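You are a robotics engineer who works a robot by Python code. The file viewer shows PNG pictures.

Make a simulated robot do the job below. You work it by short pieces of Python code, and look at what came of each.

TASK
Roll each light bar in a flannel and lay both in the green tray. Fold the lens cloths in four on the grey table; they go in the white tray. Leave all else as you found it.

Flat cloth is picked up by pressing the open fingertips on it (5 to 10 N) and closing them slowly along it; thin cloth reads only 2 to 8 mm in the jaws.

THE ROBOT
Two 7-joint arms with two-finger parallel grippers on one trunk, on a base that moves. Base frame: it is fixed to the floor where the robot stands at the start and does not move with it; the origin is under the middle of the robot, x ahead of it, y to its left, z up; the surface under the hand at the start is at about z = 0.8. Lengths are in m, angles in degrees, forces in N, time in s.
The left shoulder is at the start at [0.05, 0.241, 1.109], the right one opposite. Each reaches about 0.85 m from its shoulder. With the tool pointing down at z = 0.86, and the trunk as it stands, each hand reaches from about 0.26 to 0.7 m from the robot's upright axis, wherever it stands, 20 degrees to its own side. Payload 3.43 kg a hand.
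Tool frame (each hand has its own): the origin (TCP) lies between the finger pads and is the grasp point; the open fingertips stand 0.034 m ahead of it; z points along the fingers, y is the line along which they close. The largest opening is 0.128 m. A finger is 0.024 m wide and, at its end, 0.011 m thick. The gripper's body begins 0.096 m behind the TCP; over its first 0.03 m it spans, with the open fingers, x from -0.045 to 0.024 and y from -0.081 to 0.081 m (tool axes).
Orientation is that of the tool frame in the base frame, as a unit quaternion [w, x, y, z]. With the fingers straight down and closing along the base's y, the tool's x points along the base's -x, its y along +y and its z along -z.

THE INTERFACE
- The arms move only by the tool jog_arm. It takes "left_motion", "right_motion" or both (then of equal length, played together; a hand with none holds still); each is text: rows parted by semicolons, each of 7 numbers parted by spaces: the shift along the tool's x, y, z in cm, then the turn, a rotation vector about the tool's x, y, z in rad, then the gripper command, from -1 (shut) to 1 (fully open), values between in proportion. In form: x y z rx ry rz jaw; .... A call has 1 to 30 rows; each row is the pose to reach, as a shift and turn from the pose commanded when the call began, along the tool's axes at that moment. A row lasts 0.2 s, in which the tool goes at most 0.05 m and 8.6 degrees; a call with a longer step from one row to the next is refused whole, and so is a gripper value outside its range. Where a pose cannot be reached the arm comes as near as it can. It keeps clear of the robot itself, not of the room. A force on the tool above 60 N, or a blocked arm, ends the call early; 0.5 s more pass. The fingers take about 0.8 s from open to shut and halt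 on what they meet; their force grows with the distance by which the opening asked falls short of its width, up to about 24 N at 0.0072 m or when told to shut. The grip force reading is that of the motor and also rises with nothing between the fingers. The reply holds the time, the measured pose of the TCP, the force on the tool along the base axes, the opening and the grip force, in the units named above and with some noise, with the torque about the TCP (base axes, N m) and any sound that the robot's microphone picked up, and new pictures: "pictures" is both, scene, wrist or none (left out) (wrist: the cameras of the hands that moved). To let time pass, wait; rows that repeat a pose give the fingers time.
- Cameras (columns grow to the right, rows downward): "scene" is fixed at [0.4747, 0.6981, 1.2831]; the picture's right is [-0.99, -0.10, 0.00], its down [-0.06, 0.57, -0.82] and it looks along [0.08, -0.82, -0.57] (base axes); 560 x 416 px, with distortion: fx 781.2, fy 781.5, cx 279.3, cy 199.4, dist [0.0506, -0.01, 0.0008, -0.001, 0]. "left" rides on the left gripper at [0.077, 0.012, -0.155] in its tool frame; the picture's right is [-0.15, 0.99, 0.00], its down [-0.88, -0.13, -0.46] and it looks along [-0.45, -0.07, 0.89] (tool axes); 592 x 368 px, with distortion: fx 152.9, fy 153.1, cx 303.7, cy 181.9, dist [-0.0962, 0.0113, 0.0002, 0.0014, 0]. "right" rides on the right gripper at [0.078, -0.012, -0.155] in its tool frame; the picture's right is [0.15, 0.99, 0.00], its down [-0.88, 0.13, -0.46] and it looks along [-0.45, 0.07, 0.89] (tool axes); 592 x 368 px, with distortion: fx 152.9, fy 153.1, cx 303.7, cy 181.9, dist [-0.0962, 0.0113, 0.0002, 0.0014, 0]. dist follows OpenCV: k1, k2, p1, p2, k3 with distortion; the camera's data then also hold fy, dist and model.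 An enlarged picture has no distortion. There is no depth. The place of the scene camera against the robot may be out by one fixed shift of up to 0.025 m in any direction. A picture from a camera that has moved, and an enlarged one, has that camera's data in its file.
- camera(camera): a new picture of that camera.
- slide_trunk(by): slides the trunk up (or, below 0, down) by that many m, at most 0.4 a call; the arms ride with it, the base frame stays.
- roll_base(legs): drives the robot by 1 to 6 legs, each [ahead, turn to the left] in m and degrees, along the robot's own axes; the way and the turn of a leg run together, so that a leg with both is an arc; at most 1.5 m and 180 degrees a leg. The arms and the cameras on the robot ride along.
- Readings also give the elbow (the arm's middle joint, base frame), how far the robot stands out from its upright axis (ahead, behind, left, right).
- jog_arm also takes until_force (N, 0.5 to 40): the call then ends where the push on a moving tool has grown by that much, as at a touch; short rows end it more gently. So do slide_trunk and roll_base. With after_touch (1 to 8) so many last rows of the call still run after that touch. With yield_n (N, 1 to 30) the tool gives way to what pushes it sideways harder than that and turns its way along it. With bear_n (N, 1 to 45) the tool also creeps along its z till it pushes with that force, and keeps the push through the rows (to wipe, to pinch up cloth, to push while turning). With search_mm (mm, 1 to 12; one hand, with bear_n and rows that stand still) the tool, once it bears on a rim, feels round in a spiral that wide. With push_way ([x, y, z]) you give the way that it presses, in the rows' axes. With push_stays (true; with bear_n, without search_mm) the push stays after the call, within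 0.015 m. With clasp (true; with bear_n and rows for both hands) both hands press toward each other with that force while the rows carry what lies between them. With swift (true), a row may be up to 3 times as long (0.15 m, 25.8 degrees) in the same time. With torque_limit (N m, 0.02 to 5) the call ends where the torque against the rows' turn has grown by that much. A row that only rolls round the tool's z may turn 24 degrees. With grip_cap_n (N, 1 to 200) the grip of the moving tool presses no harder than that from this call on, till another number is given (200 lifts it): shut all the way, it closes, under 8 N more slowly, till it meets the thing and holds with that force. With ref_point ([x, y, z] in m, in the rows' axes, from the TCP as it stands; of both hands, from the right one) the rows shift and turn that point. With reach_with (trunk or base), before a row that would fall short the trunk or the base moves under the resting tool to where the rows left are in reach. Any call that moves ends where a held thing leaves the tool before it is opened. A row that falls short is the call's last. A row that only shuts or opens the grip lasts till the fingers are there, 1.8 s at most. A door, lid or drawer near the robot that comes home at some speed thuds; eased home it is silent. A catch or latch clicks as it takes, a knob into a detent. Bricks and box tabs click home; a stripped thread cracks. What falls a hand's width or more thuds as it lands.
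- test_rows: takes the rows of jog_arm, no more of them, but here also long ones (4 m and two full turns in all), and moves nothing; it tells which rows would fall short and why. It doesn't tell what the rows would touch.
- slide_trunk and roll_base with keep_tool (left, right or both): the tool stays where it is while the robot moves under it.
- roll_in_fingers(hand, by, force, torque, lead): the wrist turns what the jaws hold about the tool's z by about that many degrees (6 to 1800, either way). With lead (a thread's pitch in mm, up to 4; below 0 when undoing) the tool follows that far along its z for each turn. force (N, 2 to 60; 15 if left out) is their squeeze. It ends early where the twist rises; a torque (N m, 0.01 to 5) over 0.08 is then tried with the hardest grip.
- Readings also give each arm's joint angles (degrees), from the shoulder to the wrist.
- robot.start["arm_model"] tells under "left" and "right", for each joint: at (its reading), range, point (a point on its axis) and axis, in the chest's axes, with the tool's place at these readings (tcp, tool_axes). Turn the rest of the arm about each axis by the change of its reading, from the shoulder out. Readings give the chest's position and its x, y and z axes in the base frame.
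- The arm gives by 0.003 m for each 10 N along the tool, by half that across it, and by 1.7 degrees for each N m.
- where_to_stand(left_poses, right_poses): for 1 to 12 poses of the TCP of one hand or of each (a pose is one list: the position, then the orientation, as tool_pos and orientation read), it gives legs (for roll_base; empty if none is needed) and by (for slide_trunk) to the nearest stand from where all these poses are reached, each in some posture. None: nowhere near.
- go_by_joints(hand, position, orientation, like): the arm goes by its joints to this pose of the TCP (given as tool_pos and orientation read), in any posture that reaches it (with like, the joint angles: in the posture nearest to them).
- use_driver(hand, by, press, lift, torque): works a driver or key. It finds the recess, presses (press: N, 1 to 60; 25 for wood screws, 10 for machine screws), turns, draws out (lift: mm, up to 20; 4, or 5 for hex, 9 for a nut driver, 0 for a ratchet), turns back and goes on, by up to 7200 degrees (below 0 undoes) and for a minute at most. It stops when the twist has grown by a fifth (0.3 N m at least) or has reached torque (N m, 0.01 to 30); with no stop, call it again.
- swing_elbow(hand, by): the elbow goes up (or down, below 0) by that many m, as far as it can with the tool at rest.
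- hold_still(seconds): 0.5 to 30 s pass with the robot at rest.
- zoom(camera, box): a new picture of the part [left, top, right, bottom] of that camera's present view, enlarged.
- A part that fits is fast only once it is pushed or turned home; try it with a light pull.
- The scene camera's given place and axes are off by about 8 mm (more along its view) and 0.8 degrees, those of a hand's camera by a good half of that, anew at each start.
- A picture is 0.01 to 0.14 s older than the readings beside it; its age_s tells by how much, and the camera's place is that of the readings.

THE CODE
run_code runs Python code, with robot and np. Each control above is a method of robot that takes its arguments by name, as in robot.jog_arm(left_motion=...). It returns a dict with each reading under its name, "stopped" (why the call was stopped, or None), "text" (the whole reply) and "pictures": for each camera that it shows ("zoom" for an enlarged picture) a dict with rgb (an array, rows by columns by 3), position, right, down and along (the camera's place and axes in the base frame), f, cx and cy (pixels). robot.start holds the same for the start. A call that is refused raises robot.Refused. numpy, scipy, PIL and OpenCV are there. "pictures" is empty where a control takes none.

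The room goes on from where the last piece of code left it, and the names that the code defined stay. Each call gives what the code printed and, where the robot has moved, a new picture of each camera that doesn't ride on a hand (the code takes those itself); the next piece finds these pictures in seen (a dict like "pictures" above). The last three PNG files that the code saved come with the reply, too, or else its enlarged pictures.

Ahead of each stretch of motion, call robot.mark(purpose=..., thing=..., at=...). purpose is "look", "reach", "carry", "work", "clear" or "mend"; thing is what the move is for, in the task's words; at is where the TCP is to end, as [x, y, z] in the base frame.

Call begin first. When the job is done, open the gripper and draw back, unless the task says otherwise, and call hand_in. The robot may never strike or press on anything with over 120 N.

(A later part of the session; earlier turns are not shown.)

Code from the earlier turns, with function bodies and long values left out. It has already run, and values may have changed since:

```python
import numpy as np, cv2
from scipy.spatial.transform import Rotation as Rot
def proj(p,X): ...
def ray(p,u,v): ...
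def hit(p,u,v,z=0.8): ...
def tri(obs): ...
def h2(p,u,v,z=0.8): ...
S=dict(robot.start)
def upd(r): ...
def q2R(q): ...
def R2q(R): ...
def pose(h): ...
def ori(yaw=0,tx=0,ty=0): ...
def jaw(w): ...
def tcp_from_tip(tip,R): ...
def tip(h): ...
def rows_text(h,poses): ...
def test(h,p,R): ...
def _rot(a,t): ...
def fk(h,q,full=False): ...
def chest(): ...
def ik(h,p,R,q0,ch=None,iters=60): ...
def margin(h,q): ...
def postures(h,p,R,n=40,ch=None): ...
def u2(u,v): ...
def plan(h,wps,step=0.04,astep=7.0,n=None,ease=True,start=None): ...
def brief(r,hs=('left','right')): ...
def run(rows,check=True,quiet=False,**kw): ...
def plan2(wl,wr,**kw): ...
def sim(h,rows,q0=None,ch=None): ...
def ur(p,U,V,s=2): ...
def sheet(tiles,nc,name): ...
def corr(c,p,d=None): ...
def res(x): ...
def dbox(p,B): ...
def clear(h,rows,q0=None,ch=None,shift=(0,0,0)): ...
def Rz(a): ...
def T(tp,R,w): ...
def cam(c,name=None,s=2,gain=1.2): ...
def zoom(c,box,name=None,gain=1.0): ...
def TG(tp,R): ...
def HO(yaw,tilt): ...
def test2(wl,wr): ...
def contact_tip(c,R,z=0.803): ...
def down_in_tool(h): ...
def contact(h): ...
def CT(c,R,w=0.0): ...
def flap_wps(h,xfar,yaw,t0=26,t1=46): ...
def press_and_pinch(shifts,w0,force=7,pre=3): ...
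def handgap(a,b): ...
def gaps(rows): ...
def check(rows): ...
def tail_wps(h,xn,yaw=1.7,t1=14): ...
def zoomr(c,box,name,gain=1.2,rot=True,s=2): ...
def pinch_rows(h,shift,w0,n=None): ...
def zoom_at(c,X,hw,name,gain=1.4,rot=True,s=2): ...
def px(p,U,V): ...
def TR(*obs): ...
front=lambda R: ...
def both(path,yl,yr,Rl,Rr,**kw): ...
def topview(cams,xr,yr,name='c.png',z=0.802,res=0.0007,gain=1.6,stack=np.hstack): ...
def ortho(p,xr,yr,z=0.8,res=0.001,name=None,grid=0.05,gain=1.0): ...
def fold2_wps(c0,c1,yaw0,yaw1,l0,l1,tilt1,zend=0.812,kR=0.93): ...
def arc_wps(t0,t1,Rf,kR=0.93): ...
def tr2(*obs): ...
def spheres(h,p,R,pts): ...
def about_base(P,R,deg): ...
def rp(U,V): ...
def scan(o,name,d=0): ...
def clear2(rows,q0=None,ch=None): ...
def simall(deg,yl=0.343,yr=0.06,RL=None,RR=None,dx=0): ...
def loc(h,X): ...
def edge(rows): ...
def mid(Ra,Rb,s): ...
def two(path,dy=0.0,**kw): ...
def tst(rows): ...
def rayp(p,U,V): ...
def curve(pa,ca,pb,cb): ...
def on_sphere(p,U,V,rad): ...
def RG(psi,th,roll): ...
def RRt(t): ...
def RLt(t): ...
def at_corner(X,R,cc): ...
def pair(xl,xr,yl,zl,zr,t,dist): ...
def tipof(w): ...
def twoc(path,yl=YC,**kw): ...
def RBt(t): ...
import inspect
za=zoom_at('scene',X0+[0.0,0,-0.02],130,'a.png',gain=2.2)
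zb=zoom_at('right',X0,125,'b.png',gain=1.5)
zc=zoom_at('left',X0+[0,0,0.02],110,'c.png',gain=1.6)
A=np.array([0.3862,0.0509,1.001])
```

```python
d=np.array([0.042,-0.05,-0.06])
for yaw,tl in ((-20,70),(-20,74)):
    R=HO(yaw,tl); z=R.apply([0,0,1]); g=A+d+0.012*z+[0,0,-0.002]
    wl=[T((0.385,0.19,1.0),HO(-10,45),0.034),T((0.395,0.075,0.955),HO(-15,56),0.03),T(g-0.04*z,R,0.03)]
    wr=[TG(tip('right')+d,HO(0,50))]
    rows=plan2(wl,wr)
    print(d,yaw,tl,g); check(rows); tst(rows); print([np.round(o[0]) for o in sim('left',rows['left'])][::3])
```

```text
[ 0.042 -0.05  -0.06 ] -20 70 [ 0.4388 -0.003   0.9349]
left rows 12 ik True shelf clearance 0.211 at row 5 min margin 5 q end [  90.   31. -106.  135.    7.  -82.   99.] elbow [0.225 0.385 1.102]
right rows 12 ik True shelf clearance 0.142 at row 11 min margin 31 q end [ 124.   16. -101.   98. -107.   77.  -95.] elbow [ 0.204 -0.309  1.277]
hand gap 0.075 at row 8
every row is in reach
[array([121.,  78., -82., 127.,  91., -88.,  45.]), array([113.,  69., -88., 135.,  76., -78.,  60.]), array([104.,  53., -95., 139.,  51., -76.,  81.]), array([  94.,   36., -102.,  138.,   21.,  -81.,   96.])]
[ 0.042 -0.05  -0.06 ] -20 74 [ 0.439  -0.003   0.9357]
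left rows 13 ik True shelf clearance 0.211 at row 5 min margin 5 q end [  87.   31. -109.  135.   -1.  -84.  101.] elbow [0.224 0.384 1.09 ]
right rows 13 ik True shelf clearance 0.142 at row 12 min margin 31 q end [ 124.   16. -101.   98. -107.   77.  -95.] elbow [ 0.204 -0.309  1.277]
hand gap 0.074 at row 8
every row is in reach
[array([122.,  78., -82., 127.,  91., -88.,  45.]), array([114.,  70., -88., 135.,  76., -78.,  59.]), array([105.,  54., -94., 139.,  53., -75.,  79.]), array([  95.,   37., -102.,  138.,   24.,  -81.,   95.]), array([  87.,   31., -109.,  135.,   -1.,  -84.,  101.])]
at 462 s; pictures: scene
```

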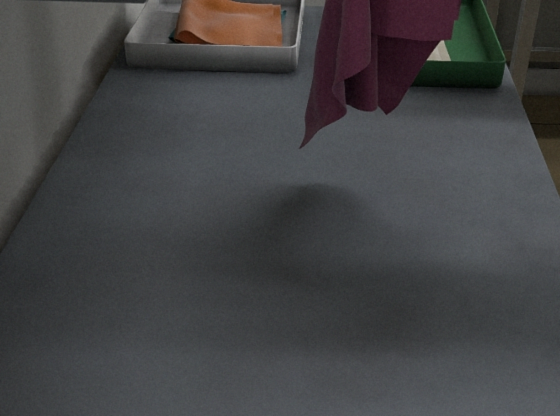

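```python
RA=HO(-20,74)
robot.mark(purpose='mend',thing='pink lens cloth',at=list(map(float,rows['left'][-1][0])))
rows=plan2(wl,wr,step=0.035)
r=run(rows)
A0=A+d
za=zoom_at('scene',A0+[0.0,0,0.01],70,'a.png',gain=2.2); zb=zoom_at('right',A0+[0,0,0.02],70,'b.png',gain=1.5); zc=zoom_at('left',A0+[0,0,0.02],60,'c.png',gain=1.6)
```

```text
t 465.8 stopped: None
  left tcp [0.3725 0.0214 0.9559] tip [0.4032 0.0103 0.9464] F [-1.9, -1.6, 1.0] w 0.0293 g 0.0 q [86.6, 30.8, -107.6, 135.4, -0.7, -83.7, 99.7]
  right tcp [ 0.4682 -0.0208  1.112 ] tip [ 0.4942 -0.0207  1.0901] F [-1.9, 1.6, 0.4] w 0.0126 g 21.6 q [124.3, 16.6, -101.1, 97.9, -107.4, 77.2, -95.3]
  > left joints allow a turn about the tool's z of: [330.0, -150.0]
  > right joints allow a turn about the tool's z of: [300.0, -80.0]
at 466 s; pictures: scene, a.png, b.png, c.png
```

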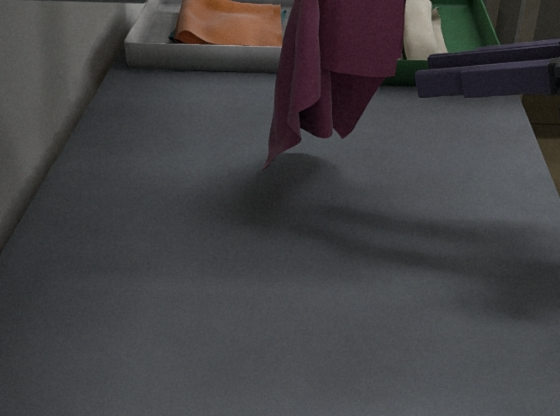

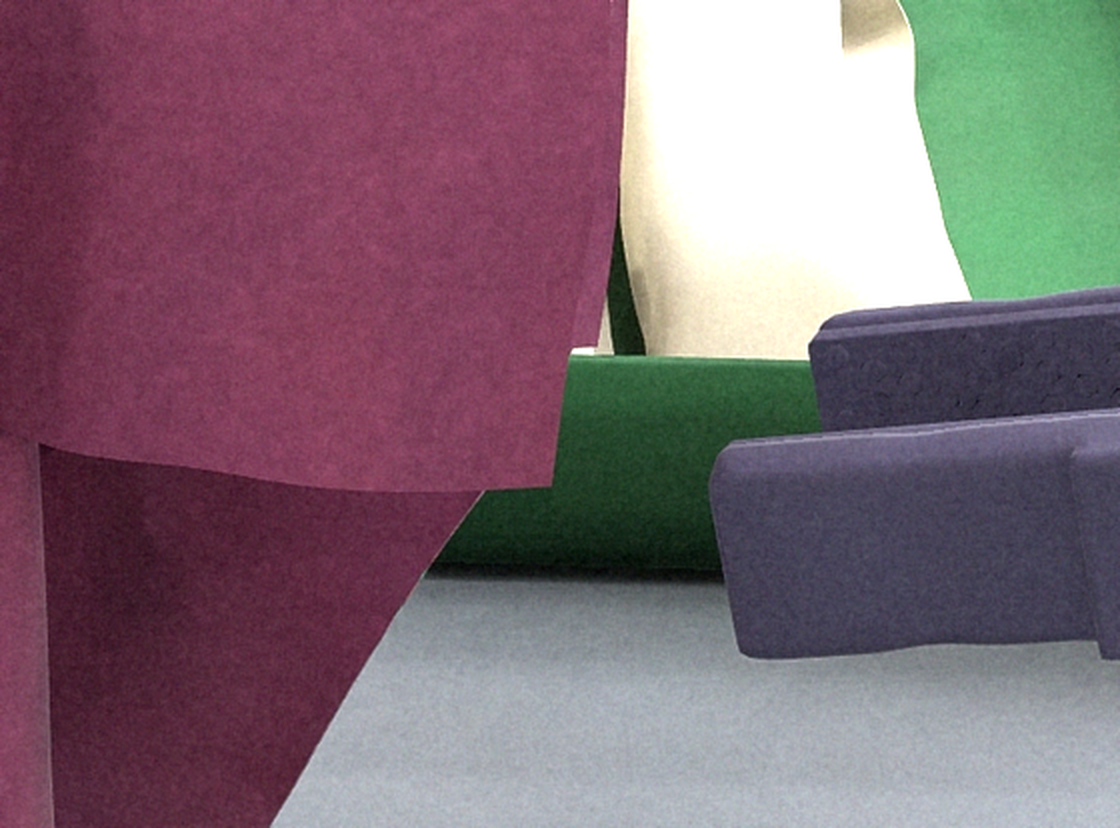

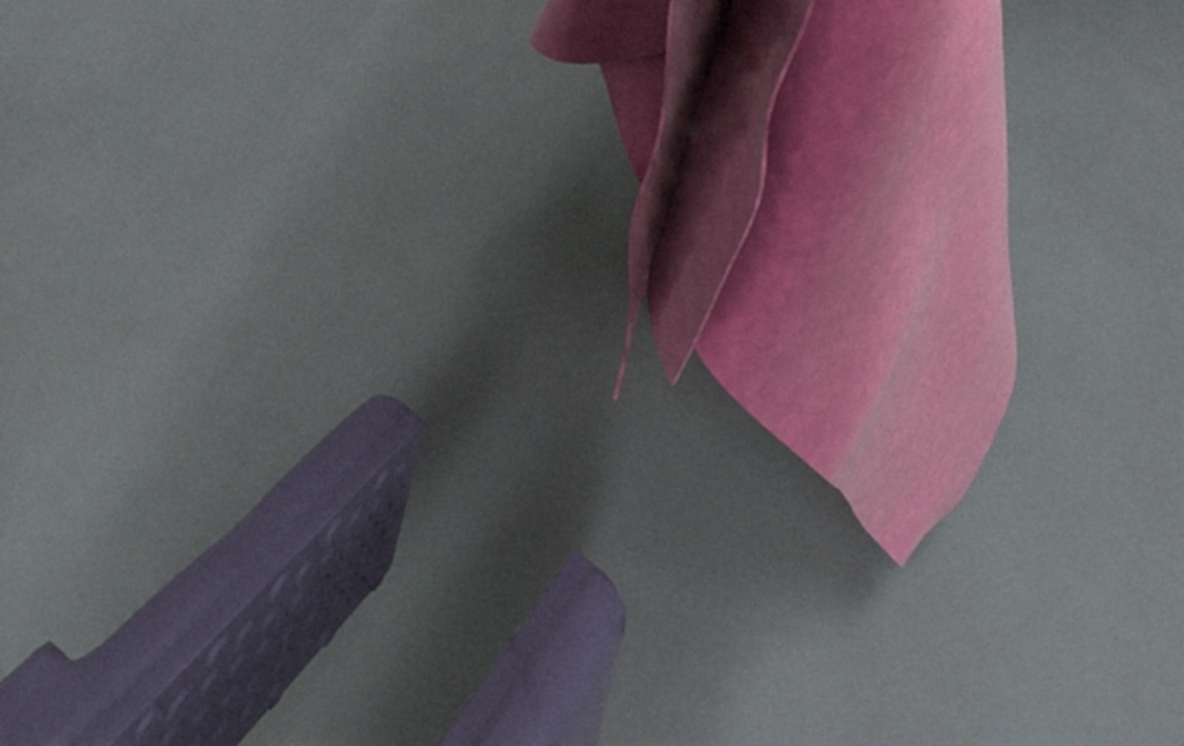

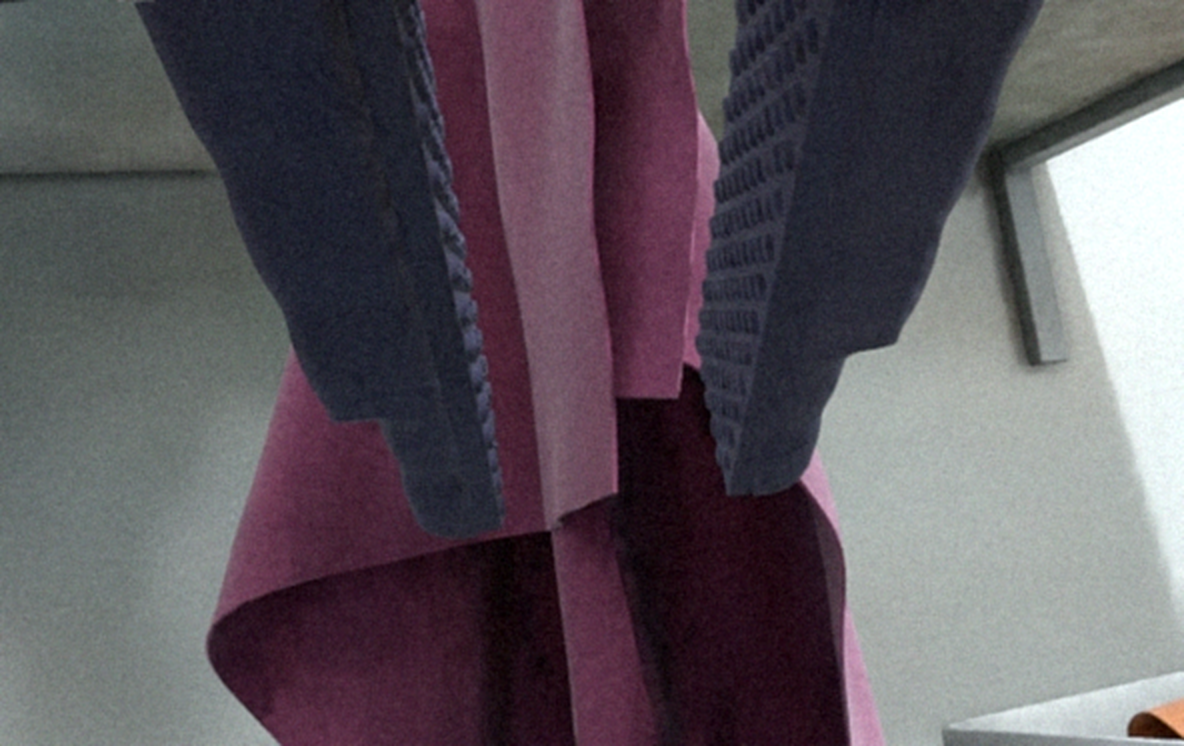

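```python
A,e=TR((za,552,486),(zb,617,400),(zc,617,493)); print('A',A,e,loc('left',A))
B,e=TR((za,598,346),(zb,674,385),(zc,679,399)); print('B',B,e,loc('left',B))
p,R=pose('left')
for nm,o in (('inner top corner',((za,812,340),(zb,578,552))),('outer finger lower inner corner',((zb,385,585),(zc,502,528)))):
    X,e=TR(*o); print(nm,X,e,loc('left',X))
print(R.apply([1,0,0]),R.apply([0,1,0]),R.apply([0,0,1]))
```

```text
A [ 0.4288 -0.0007  0.9399] 4.2 [-0.0016 -0.0017  0.0625]
B [ 0.4243 -0.0117  0.9534] 4.5 [-0.0145 -0.0135  0.0582]
inner top corner [ 0.3991 -0.0044  0.9595] 2.4 [-0.013  -0.0152  0.0314]
outer finger lower inner corner [0.4025 0.0276 0.9351] 0.2 [0.0127 0.0159 0.0309]
[-0.2628  0.0985 -0.9598] [0.3396 0.9405 0.0035] [ 0.9031 -0.3251 -0.2806]
at 466 s; pictures: none, as the robot has not moved
```

```python
p,R=pose('left')
steps=[((0.001,0.002,0.008),0.029),((0.0025,0.005,0.019),0.028),((0.003,0.007,0.030),0.028),((0.0025,0.008,0.040),0.025),((0.001,0.010,0.047),0.022),((-0.003,0.012,0.051),0.017),((-0.007,0.012,0.054),0.012)]
rows=[(p+R.apply(s),R,jaw(w)) for s,w in steps]+[(p+R.apply((-0.009,0.011,0.054)),R,jaw(0.012))]+[(p+R.apply((-0.009,0.011,0.054)),R,-1.0)]
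robot.mark(purpose='mend',thing='pink lens cloth',at=list(map(float,rows[-1][0])))
check({'left':rows})
r=run({'left':rows})
A0=tip('left')
za=zoom_at('scene',A0+[0.0,0,0.01],70,'a.png',gain=2.2); zb=zoom_at('right',A0+[0,0,0.02],70,'b.png',gain=1.5); zc=zoom_at('left',A0+[0,0,0.0],60,'c.png',gain=1.6)
```

```text
left rows 9 ik True shelf clearance 0.198 at row 7 min margin 10 q end [  87.   30. -107.  125.    1.  -73.   99.] elbow [0.226 0.381 1.09 ]
hand gap 0.099 at row 7
t 468.2 stopped: None
  left tcp [0.4275 0.0132 0.95  ] tip [0.4582 0.0021 0.9406] F [-0.5, -2.1, 1.0] w 0.0018 g 24.3 q [86.8, 30.2, -106.5, 124.6, 0.3, -73.4, 99.5]
  > left joints allow a turn about the tool's z of: [320.0, -160.0]
at 470 s; pictures: scene, a.png, b.png, c.png
```

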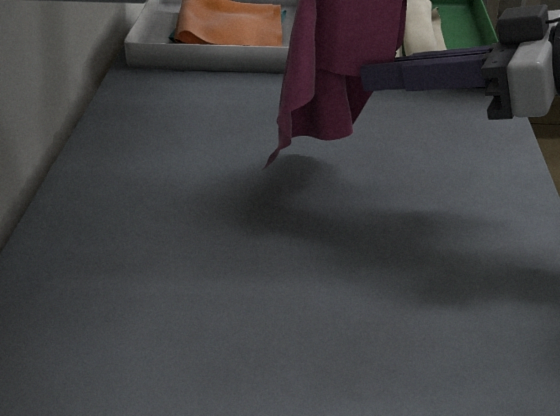

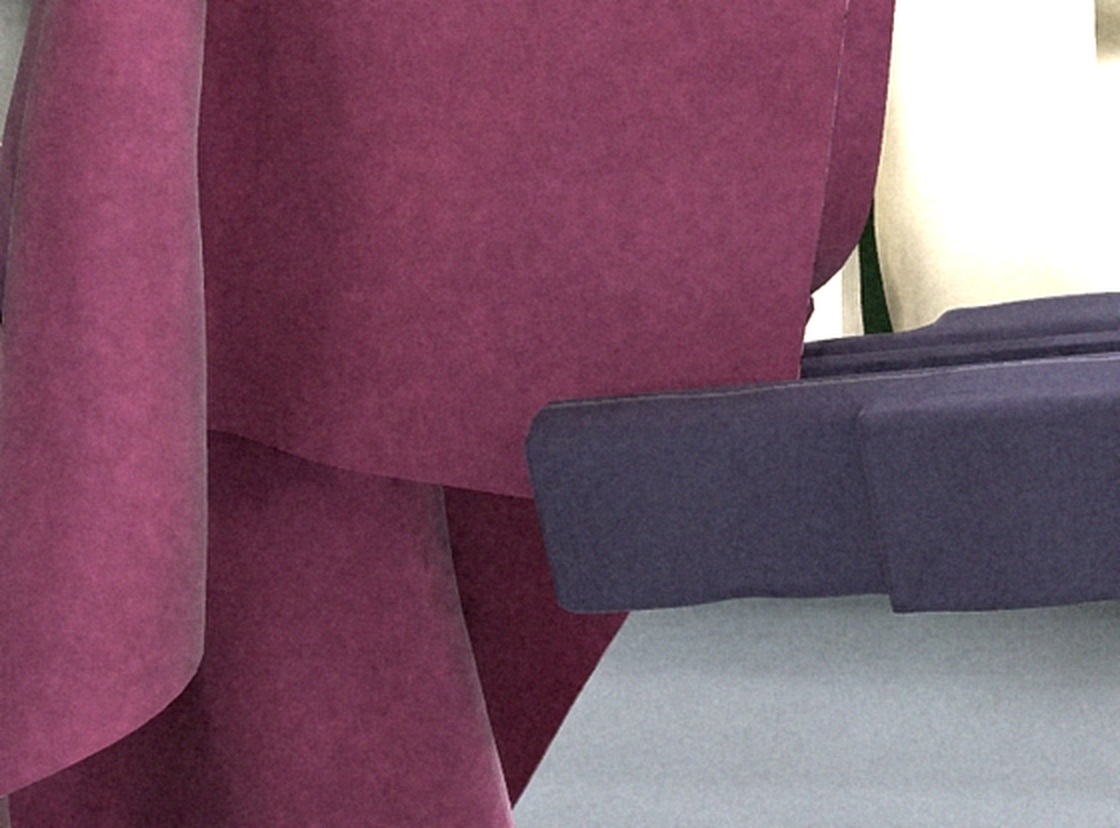

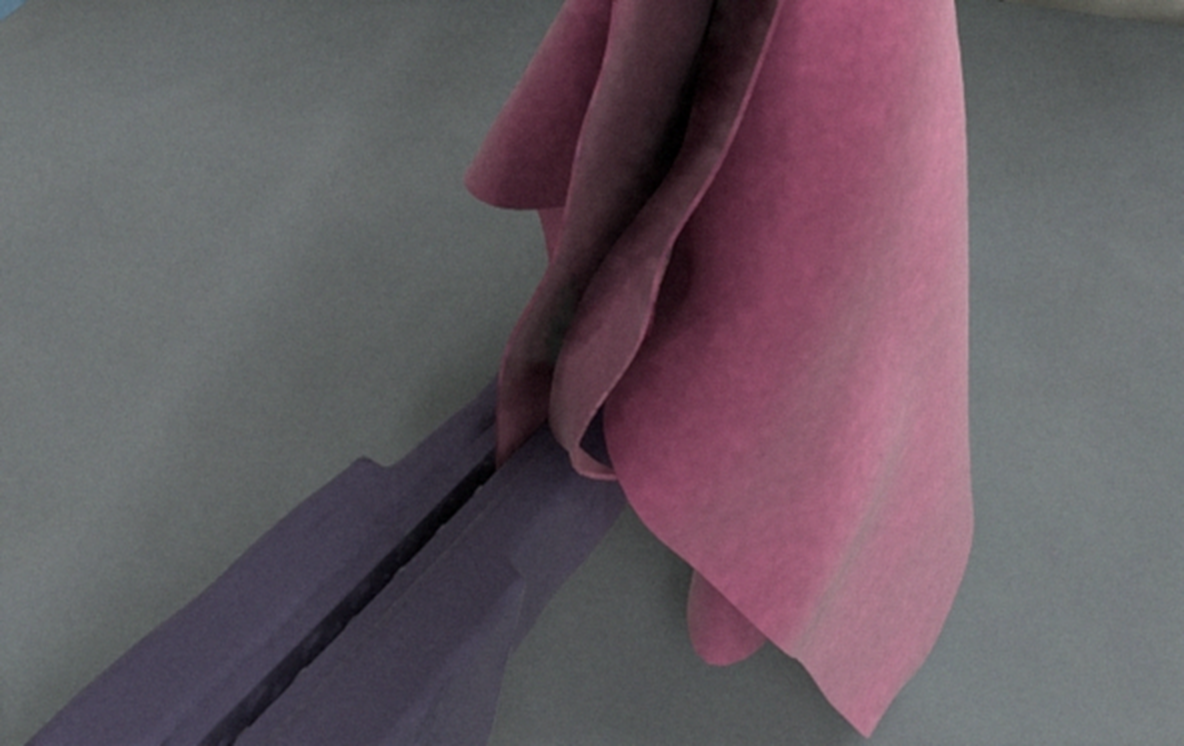

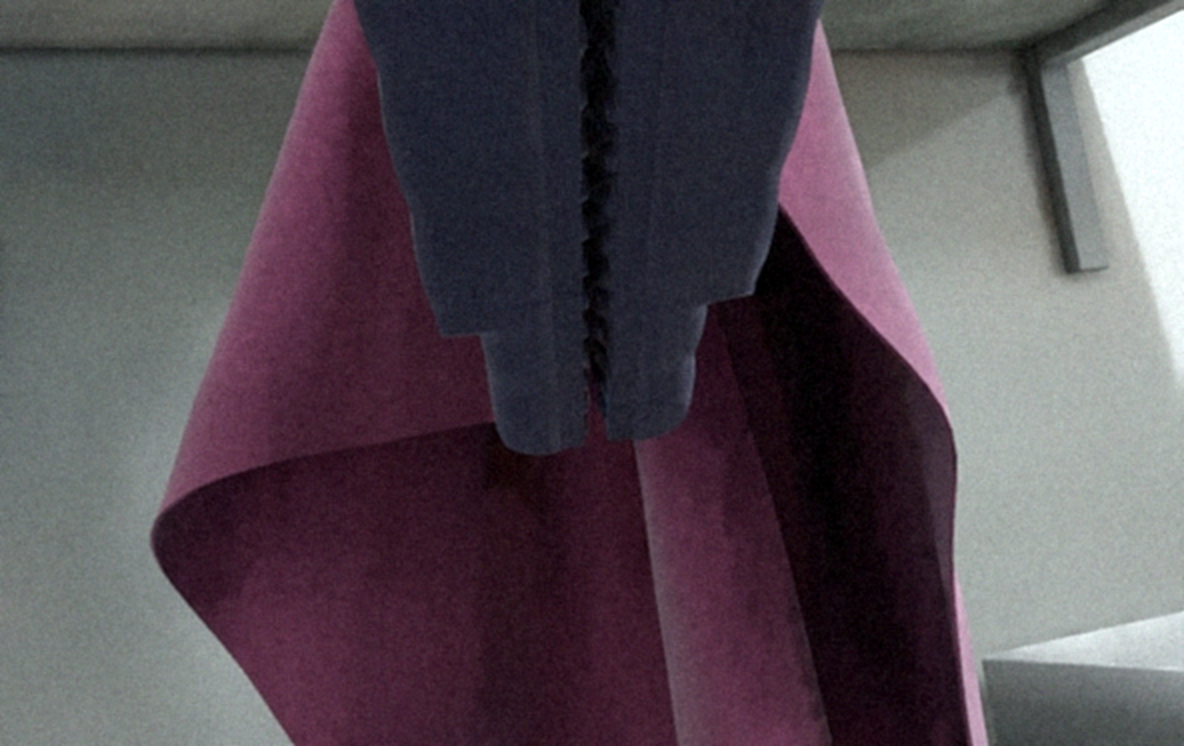

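```python
LH=ori(-75,33,0)
R0=pose('left')[1]
wl=[TG((0.452,0.06,0.985),mid(R0,LH,0.25)),TG((0.445,0.10,1.05),mid(R0,LH,0.5)),TG((0.435,0.115,1.12),mid(R0,LH,0.75)),TG((0.425,0.12,1.18),mid(R0,LH,0.92)),TG((0.42,0.12,1.225),LH)]
wr=[TG((0.485,-0.03,1.09),HO(8,50)),TG((0.47,-0.025,1.085),HO(16,50)),TG((0.455,-0.015,1.07),HO(20,50))]
n1=12
ra={'left':plan('left',wl[:3],n=n1),'right':plan('right',wr,n=n1)}
check(ra); tst(ra)
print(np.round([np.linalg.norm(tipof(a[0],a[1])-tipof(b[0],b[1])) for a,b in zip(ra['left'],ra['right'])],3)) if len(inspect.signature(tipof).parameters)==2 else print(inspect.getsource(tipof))
rl=plan('left',wl); o=clear('left',rl); print([np.round(x[0]) for x in o][::3]); tst({'left':rl})
```

```text
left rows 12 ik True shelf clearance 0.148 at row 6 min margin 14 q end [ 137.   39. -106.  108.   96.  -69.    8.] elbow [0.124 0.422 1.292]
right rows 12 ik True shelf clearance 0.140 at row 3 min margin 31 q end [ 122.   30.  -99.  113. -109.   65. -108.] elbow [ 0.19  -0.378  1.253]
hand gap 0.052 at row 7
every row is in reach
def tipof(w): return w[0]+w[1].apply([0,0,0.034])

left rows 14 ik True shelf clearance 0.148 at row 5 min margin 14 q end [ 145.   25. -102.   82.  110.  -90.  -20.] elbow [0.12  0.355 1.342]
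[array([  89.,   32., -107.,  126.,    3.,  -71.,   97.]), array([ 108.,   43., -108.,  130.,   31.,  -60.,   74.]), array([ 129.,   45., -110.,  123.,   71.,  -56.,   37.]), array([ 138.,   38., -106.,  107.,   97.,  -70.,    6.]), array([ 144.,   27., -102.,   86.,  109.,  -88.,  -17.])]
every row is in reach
at 470 s; pictures: scene
```

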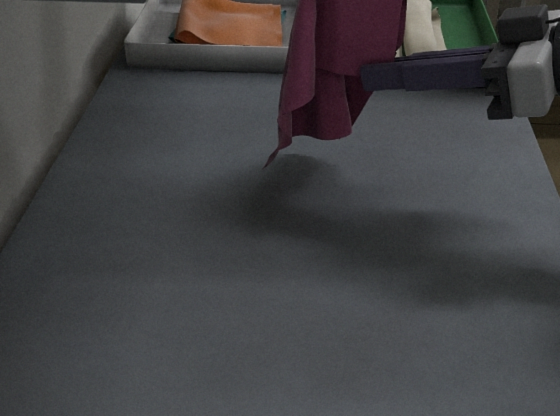

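```python
wl=[TG((0.455,0.05,0.975),mid(R0,LH,0.28)),TG((0.45,0.08,1.025),mid(R0,LH,0.55)),TG((0.445,0.093,1.075),mid(R0,LH,0.75))]
wr=[TG((0.488,-0.024,1.09),HO(10,50)),TG((0.478,-0.022,1.085),HO(20,50)),TG((0.468,-0.02,1.075),HO(25,50))]
ra=plan2(wl,wr)
La,Ra=ra['left'][-1],ra['right'][-1]
ra['left']+=[La]*2; ra['right']+=[(Ra[0],Ra[1],jaw(0.036))]*2
Ra=ra['right'][-1]
wl2=[TG((0.435,0.11,1.13),mid(R0,LH,0.85)),TG((0.425,0.12,1.185),mid(R0,LH,0.95)),TG((0.42,0.12,1.225),LH)]
wr2=[T((0.44,-0.045,1.095),HO(25,48),0.036),T((0.40,-0.085,1.07),HO(22,46),0.032),T((0.37,-0.09,1.01),HO(20,46),0.03)]
N=10
ra['left']+=plan('left',wl2,n=N,start=La); ra['right']+=plan('right',wr2,n=N,start=Ra)
print(np.round([np.linalg.norm(tipof(a)-tipof(b)) for a,b in zip(ra['left'],ra['right'])],3))
check(ra); tst(ra)
```

```text
[0.154 0.15  0.146 0.142 0.138 0.132 0.127 0.122 0.117 0.115 0.115 0.115 0.115 0.122 0.136 0.154 0.178 0.205 0.227 0.246 0.269 0.292 0.305]
left rows 23 ik True shelf clearance 0.136 at row 7 min margin 16 q end [ 144.   25. -101.   82.  109.  -91.  -20.] elbow [0.122 0.355 1.341]
right rows 23 ik True shelf clearance 0.126 at row 10 min margin 8 q end [ 122.   47. -102.  136. -111.   68. -102.] elbow [ 0.146 -0.453  1.225]
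hand gap 0.043 at row 8
every row is in reach
at 470 s; pictures: scene
```

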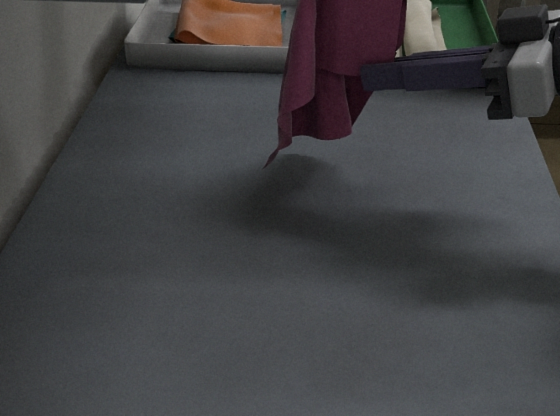

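```python
robot.mark(purpose='mend',thing='pink lens cloth',at=list(map(float,ra['left'][-1][0])))
r=run(ra)
X0=np.array([0.42,0.10,0.97])
za=zoom_at('scene',X0+[0.0,0,-0.03],170,'a.png',gain=2.2); zb=zoom_at('right',X0+[0,0,0.0],130,'b.png',gain=1.5); zc=zoom_at('left',X0+[0,0,0.08],90,'c.png',gain=1.6)
```

```text
t 476.1 stopped: None
  left tcp [0.4023 0.1195 1.2531] tip [0.4209 0.1196 1.2246] F [-1.3, -0.6, 0.2] w 0.0018 g 24.2 q [143.6, 24.9, -100.6, 82.1, 108.5, -91.0, -19.7]
  right tcp [ 0.3478 -0.0981  1.0332] tip [ 0.3709 -0.0896  1.0097] F [-1.9, -0.3, 1.6] w 0.0295 g 0.2 q [121.8, 46.9, -102.1, 136.1, -112.1, 67.5, -102.5]
  > left joints allow a turn about the tool's z of: [150.0, -210.0]
  > right joints allow a turn about the tool's z of: [300.0, -90.0]
at 478 s; pictures: scene, a.png, b.png, c.png
```

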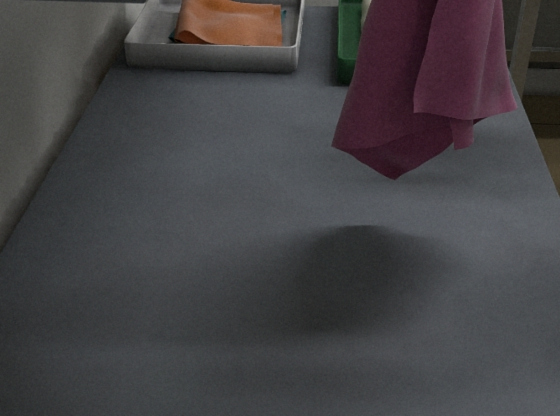

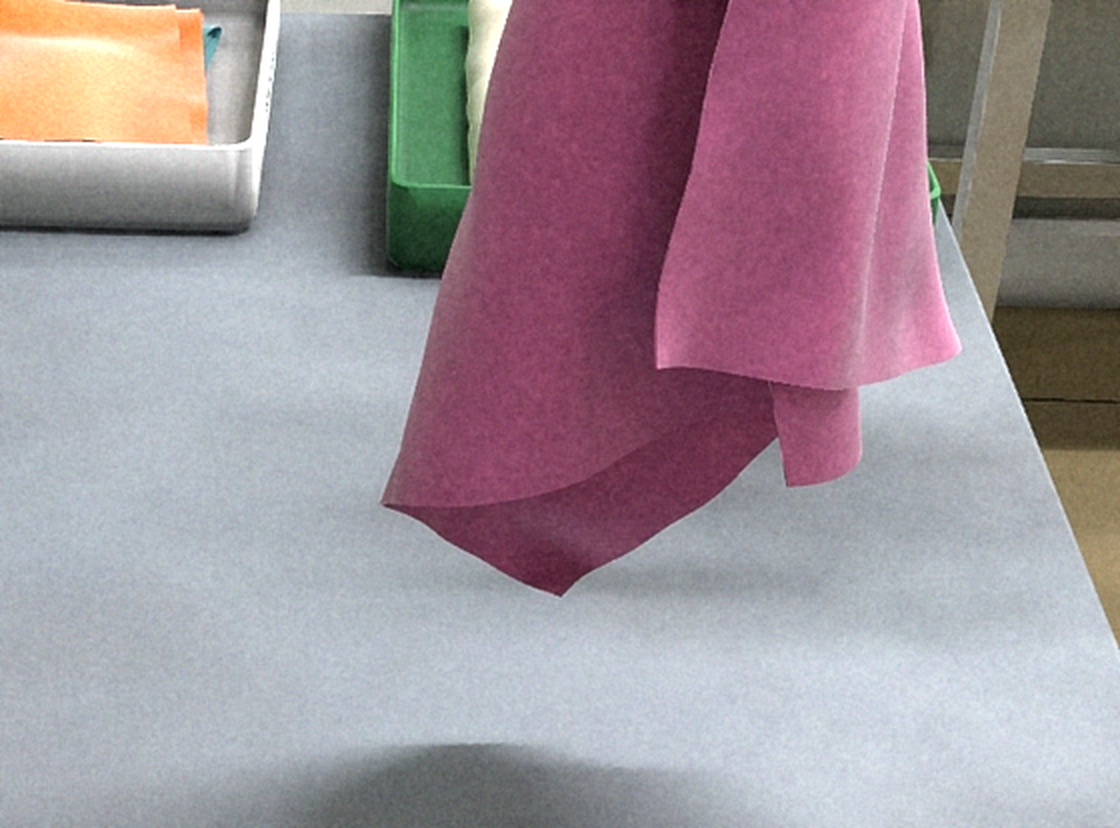

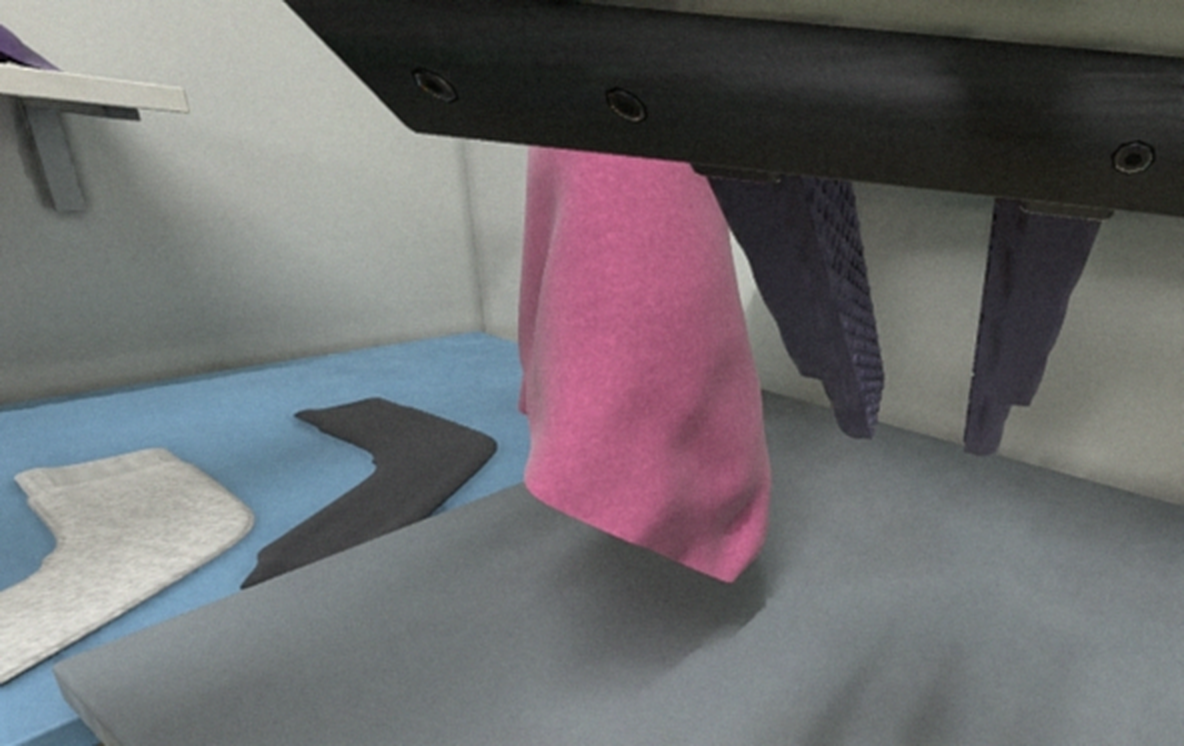

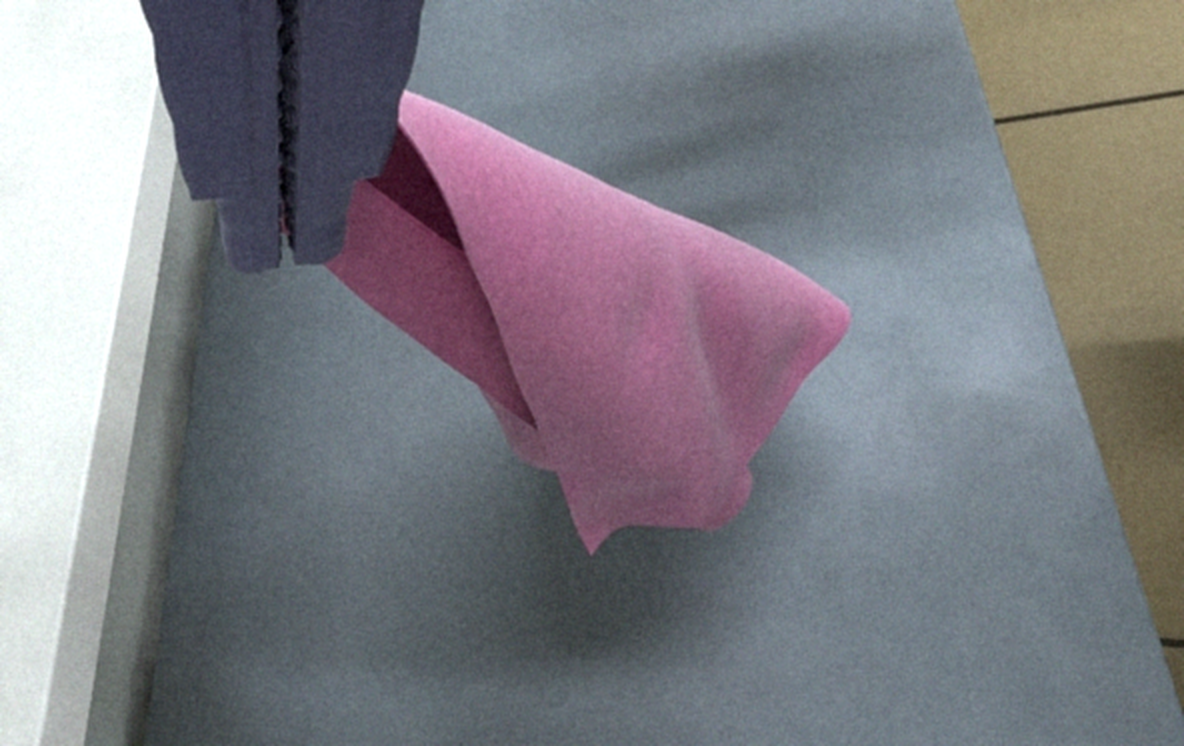

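```python
za=zoom_at('scene',X0+[-0.02,0,-0.03],130,'a.png',gain=2.2); zb=zoom_at('right',X0+[0,0,0.0],130,'b.png',gain=1.5); zc=zoom_at('left',X0+[0,0,0.08],90,'c.png',gain=1.6)
```

```text
at 478 s; pictures: a.png, b.png, c.png
```

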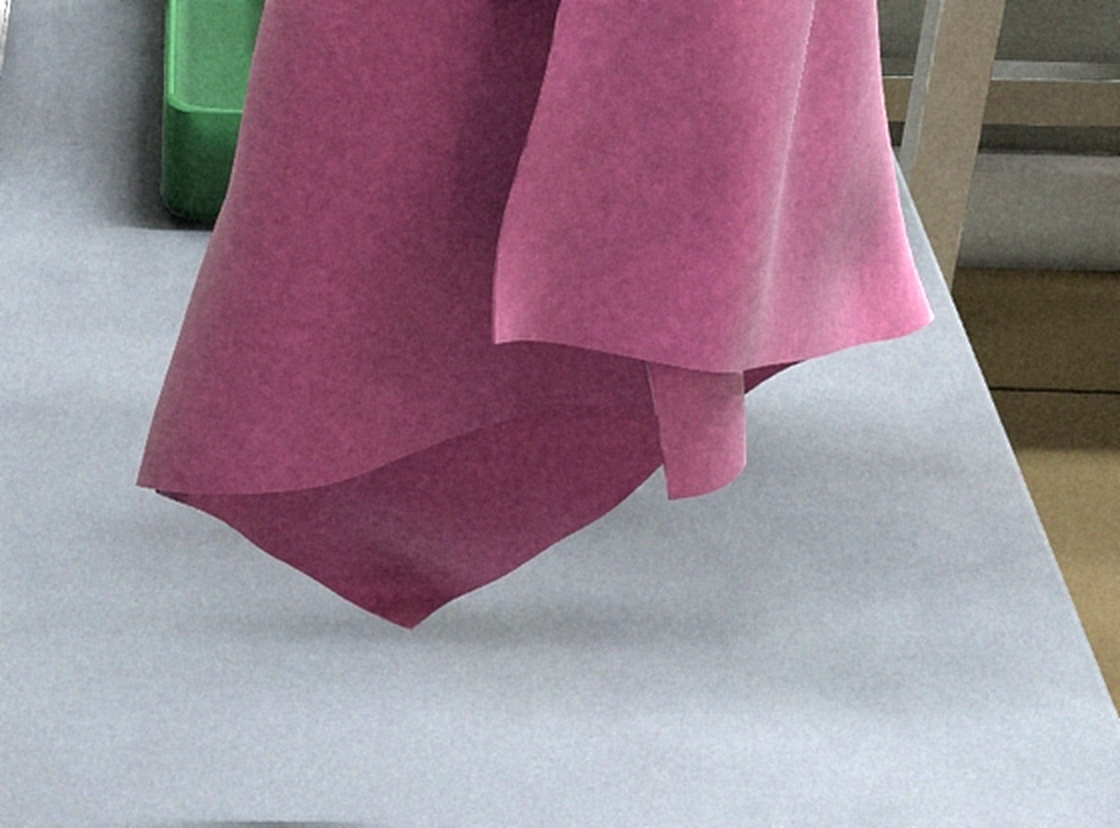

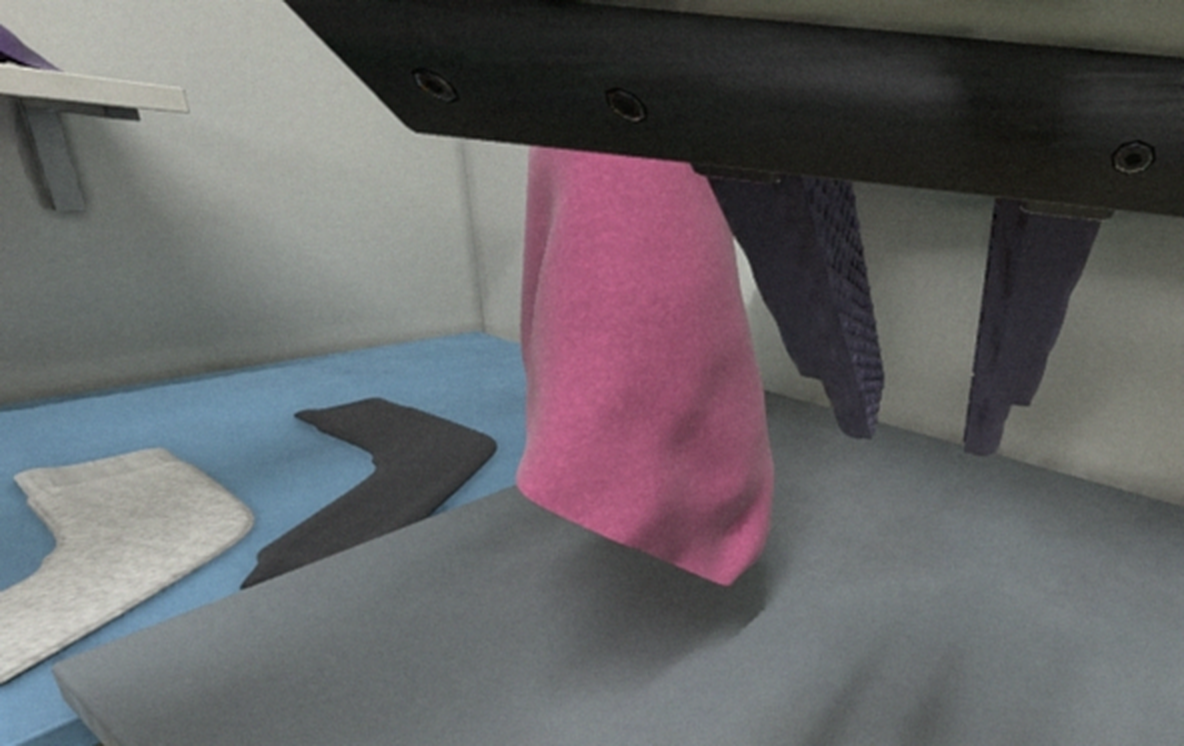

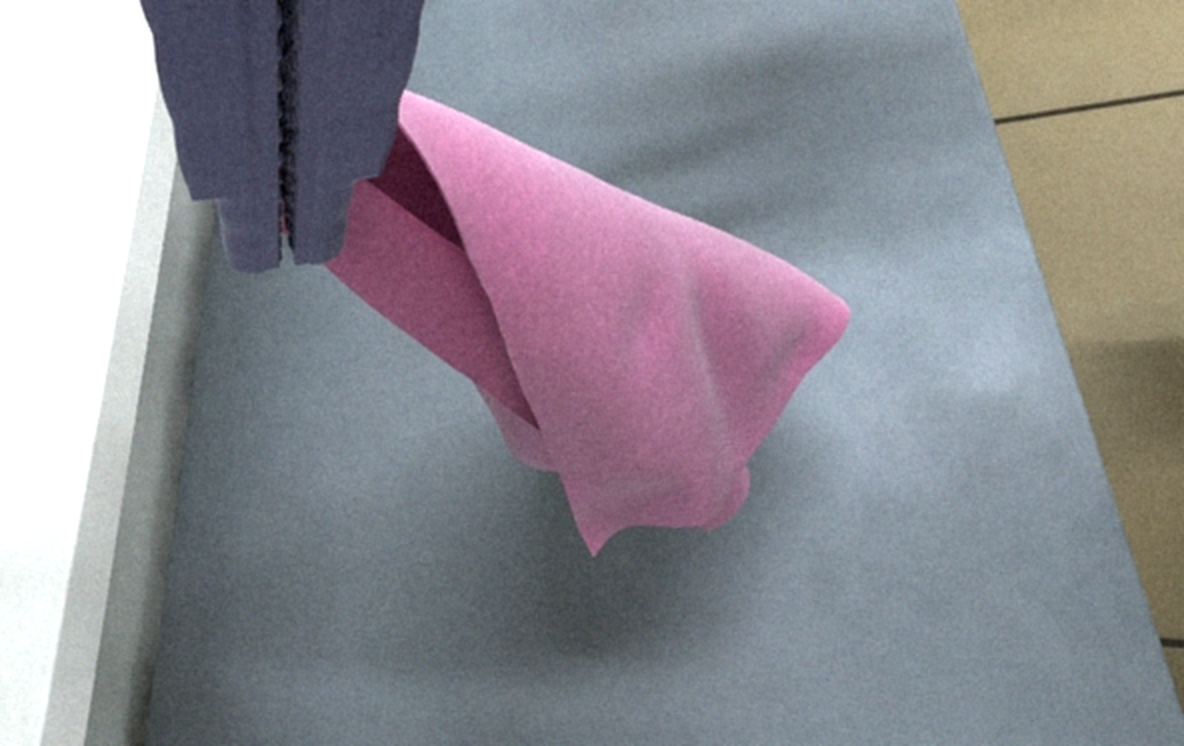

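```python
print('B',TR((za,495,344),(zc,594,556)))
print('C',TR((za,412,629),(zb,728,586)))
print('flute -x',TR((za,933,318),(zb,518,487),(zc,850,315)))
print('hem');curve(za,[(496,260),(515,170),(540,80),(558,5)],zc,[(594,556),(560,470),(538,425),(500,325),(465,245),(435,175),(400,125)])
print('B-C edge');curve(za,[(560,345),(640,362),(720,372),(790,364)],zc,[(594,556),(612,532),(640,526),(712,528),(742,510),(750,480),(745,460),(800,380),(850,320)])
print('tip of +x flute');curve(za,[(137,485)],zc,[(470,380),(495,420),(520,460),(555,472)])
print('D'); p=za; 
for z in (0.90,0.91,0.92,0.93): print(hit(za,*px(za,668,499),z).round(3))
```

```text
B (array([0.4213, 0.1697, 0.9915]), np.float64(1.3))
C (array([0.4199, 0.0443, 0.85  ]), np.float64(5.1))
flute -x (array([0.3242, 0.0674, 0.9485]), np.float64(3.1))
hem
   [0.4223 0.1591 1.0025] 0.0
   [0.4202 0.1543 1.0175] 0.1
   [0.4174 0.1508 1.0328] 0.2
   [0.4154 0.1481 1.0453] 0.3
B-C edge
   [0.4096 0.1589 0.9865] 0.2
   [0.395  0.1567 0.9827] 0.3
   [0.3808 0.156  0.9811] 0.3
   [0.3623 0.1213 0.965 ] 0.1
tip of +x flute
   [0.4844 0.1112 0.9254] 0.1
D
[0.372 0.062 0.9  ]
[0.375 0.079 0.91 ]
[0.377 0.097 0.92 ]
[0.38  0.114 0.93 ]
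at 478 s; pictures: none, as the robot has not moved
```

```python
print([l for l in r['text'].split('\n') if 'trunk' in l])
print({k:v for k,v in S.items() if 'trunk' in k})
m=robot.start['arm_model']['left']; print([j['range'] for j in m['joints']] if 'joints' in m else m)
def LO(th,lean,az):
    a=np.radians(az); ax=np.array([np.sin(a),-np.cos(a),0])
    return Rot.from_rotvec(ax*np.radians(lean))*ori(th,0,0)
print(LO(-75,33,0).apply([0,0,1]),LH.apply([0,0,1]))
for tp in ((0.42,0.08,1.2),(0.38,0.08,1.2),(0.44,0.05,1.2)):
  for th,lean,az in ((60,12,-40),(60,20,-40),(60,25,-60),(90,30,-70)):
    Re=LO(th,lean,az)
    wl=[TG(tip('left')*0.67+np.array(tp)*0.33,LO(-75+(th+75)/3,(33+lean)/2,az/3)),TG(tip('left')*0.33+np.array(tp)*0.67,LO(-75+(th+75)*2/3,lean,az*2/3)),TG(tp,Re)]
    rl=plan('left',wl); print(tp,th,lean,az,end=' '); o=clear('left',rl)
```

```text
['trunk travel left (down, up): [-0.28, 0.121]']
{'trunk travel left (down, up)': [-0.28, 0.121]}
{'at': [-26.65, 133.92, 37.32, 120.62, 125.33, -73.35, 49.27], 'range': [[-66.0, 170.0], [-23.0, 147.0], [-147.0, 147.0], [2.0, 144.0], [-164.0, 164.0], [-115.0, 115.0], [-172.0, 172.0]], 'point': [[0.05, 0.1768, 0.0], [0.05, 0.2412, 0.0], [0.0789, 0.3081, 0.0577], [0.1646, 0.456, 0.1929], [0.2389, 0.3942, 0.1763], [0.3657, 0.2455, 0.1178], [0.3655, 0.2454, 0.0628]], 'axis': [[0.0, -1.0, 0.0], [0.8938, 0.0, -0.4485], [-0.3111, -0.7203, -0.62], [0.2849, 0.5517, -0.7839], [-0.6217, 0.7288, 0.2869], [-0.76, -0.6499, 0.004], [0.0033, 0.0023, 1.0]], 'slides': [False, False, False, False, False, False, False], 'tcp': [0.3649, 0.245, -0.1182], 'tool_axes': [[-1.0, 0.0033, 0.0033], [0.0033, 1.0, -0.0023], [-0.0033, -0.0023, -1.0]]}
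[ 0.5446  0.     -0.8387] [ 0.5446  0.     -0.8387]
(0.42, 0.08, 1.2) 60 12 -40 left rows 25 ik True shelf clearance 0.209 at row 24 min margin 13 q end [ 140.    9. -115.   50.  137.  -99.   98.] elbow [0.154 0.275 1.341]
(0.42, 0.08, 1.2) 60 20 -40 left rows 25 ik True shelf clearance 0.217 at row 24 min margin 23 q end [ 143.   18. -114.   64.  136.  -88.  103.] elbow [0.135 0.32  1.345]
(0.42, 0.08, 1.2) 60 25 -60 left rows 25 ik True shelf clearance 0.206 at row 24 min margin 24 q end [ 141.   23. -112.   65.  140.  -86.  101.] elbow [0.14  0.346 1.331]
(0.42, 0.08, 1.2) 90 30 -70 left rows 31 ik True shelf clearance 0.181 at row 30 min margin 17 q end [ 141.   25. -116.   65.  147.  -83.  128.] elbow [0.138 0.359 1.326]
(0.38, 0.08, 1.2) 60 12 -40 left rows 25 ik True shelf clearance 0.225 at row 24 min margin 14 q end [ 146.   15. -116.   63.  140.  -96.  104.] elbow [0.127 0.303 1.357]
(0.38, 0.08, 1.2) 60 20 -40 left rows 25 ik True shelf clearance 0.236 at row 24 min margin 22 q end [ 148.   22. -114.   75.  138.  -86.  108.] elbow [0.11  0.342 1.356]
(0.38, 0.08, 1.2) 60 25 -60 left rows 25 ik True shelf clearance 0.224 at row 24 min margin 22 q end [ 146.   27. -113.   76.  142.  -84.  106.] elbow [0.115 0.369 1.339]
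(0.38, 0.08, 1.2) 90 30 -70 left rows 31 ik True shelf clearance 0.202 at row 30 min margin 16 q end [ 146.   30. -117.   76.  148.  -80.  132.] elbow [0.111 0.382 1.334]
(0.44, 0.05, 1.2) 60 12 -40 left rows 25 ik True shelf clearance 0.203 at row 24 min margin 11 q end [ 136.    1. -113.   36.  136. -103.   96.] elbow [0.172 0.229 1.326]
(0.44, 0.05, 1.2) 60 20 -40 left rows 25 ik True shelf clearance 0.211 at row 24 min margin 23 q end [ 140.   11. -113.   55.  136.  -90.  102.] elbow [0.153 0.284 1.34 ]
(0.44, 0.05, 1.2) 60 25 -60 left rows 25 ik True shelf clearance 0.200 at row 24 min margin 24 q end [ 138.   16. -111.   57.  140.  -87.  100.] elbow [0.159 0.311 1.328]
(0.44, 0.05, 1.2) 90 30 -70 left rows 31 ik True shelf clearance 0.172 at row 30 min margin 17 q end [ 137.   19. -114.   57.  147.  -84.  127.] elbow [0.157 0.326 1.324]
at 478 s; pictures: none, as the robot has not moved
```

```python
tp=np.array([0.40,0.105,1.21]); t0=tip('left')
wl=[TG(t0*0.67+tp*0.33,LO(-35,19,0)),TG(t0*0.33+tp*0.67,LO(12,11,-25)),TG(tp,LO(60,11,-70))]
rl={'left':plan('left',wl,astep=7.5)}
check(rl)
robot.mark(purpose='mend',thing='pink lens cloth',at=list(map(float,rl['left'][-1][0])))
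r=run(rl)
X0=np.array([0.40,0.10,0.97])
za=zoom_at('scene',X0+[0.0,0,-0.03],150,'a.png',gain=2.2); zb=zoom_at('right',X0+[0,0,0.0],130,'b.png',gain=1.5); zc=zoom_at('left',X0+[0,0,0.08],90,'c.png',gain=1.6)
```

```text
left rows 23 ik True shelf clearance 0.214 at row 22 min margin 9 q end [ 140.   12. -115.   48.  141. -105.   96.] elbow [0.153 0.291 1.339]
hand gap 0.187 at row 0
t 483.2 stopped: None
  left tcp [0.3982 0.111  1.2427] tip [0.4004 0.1049 1.2093] F [0.1, -0.1, -0.1] w 0.0018 g 24.4 q [139.9, 12.4, -114.8, 47.7, 140.9, -105.4, 96.3]
  > left joints allow a turn about the tool's z of: [270.0, -80.0]
at 485 s; pictures: scene, a.png, b.png, c.png
```

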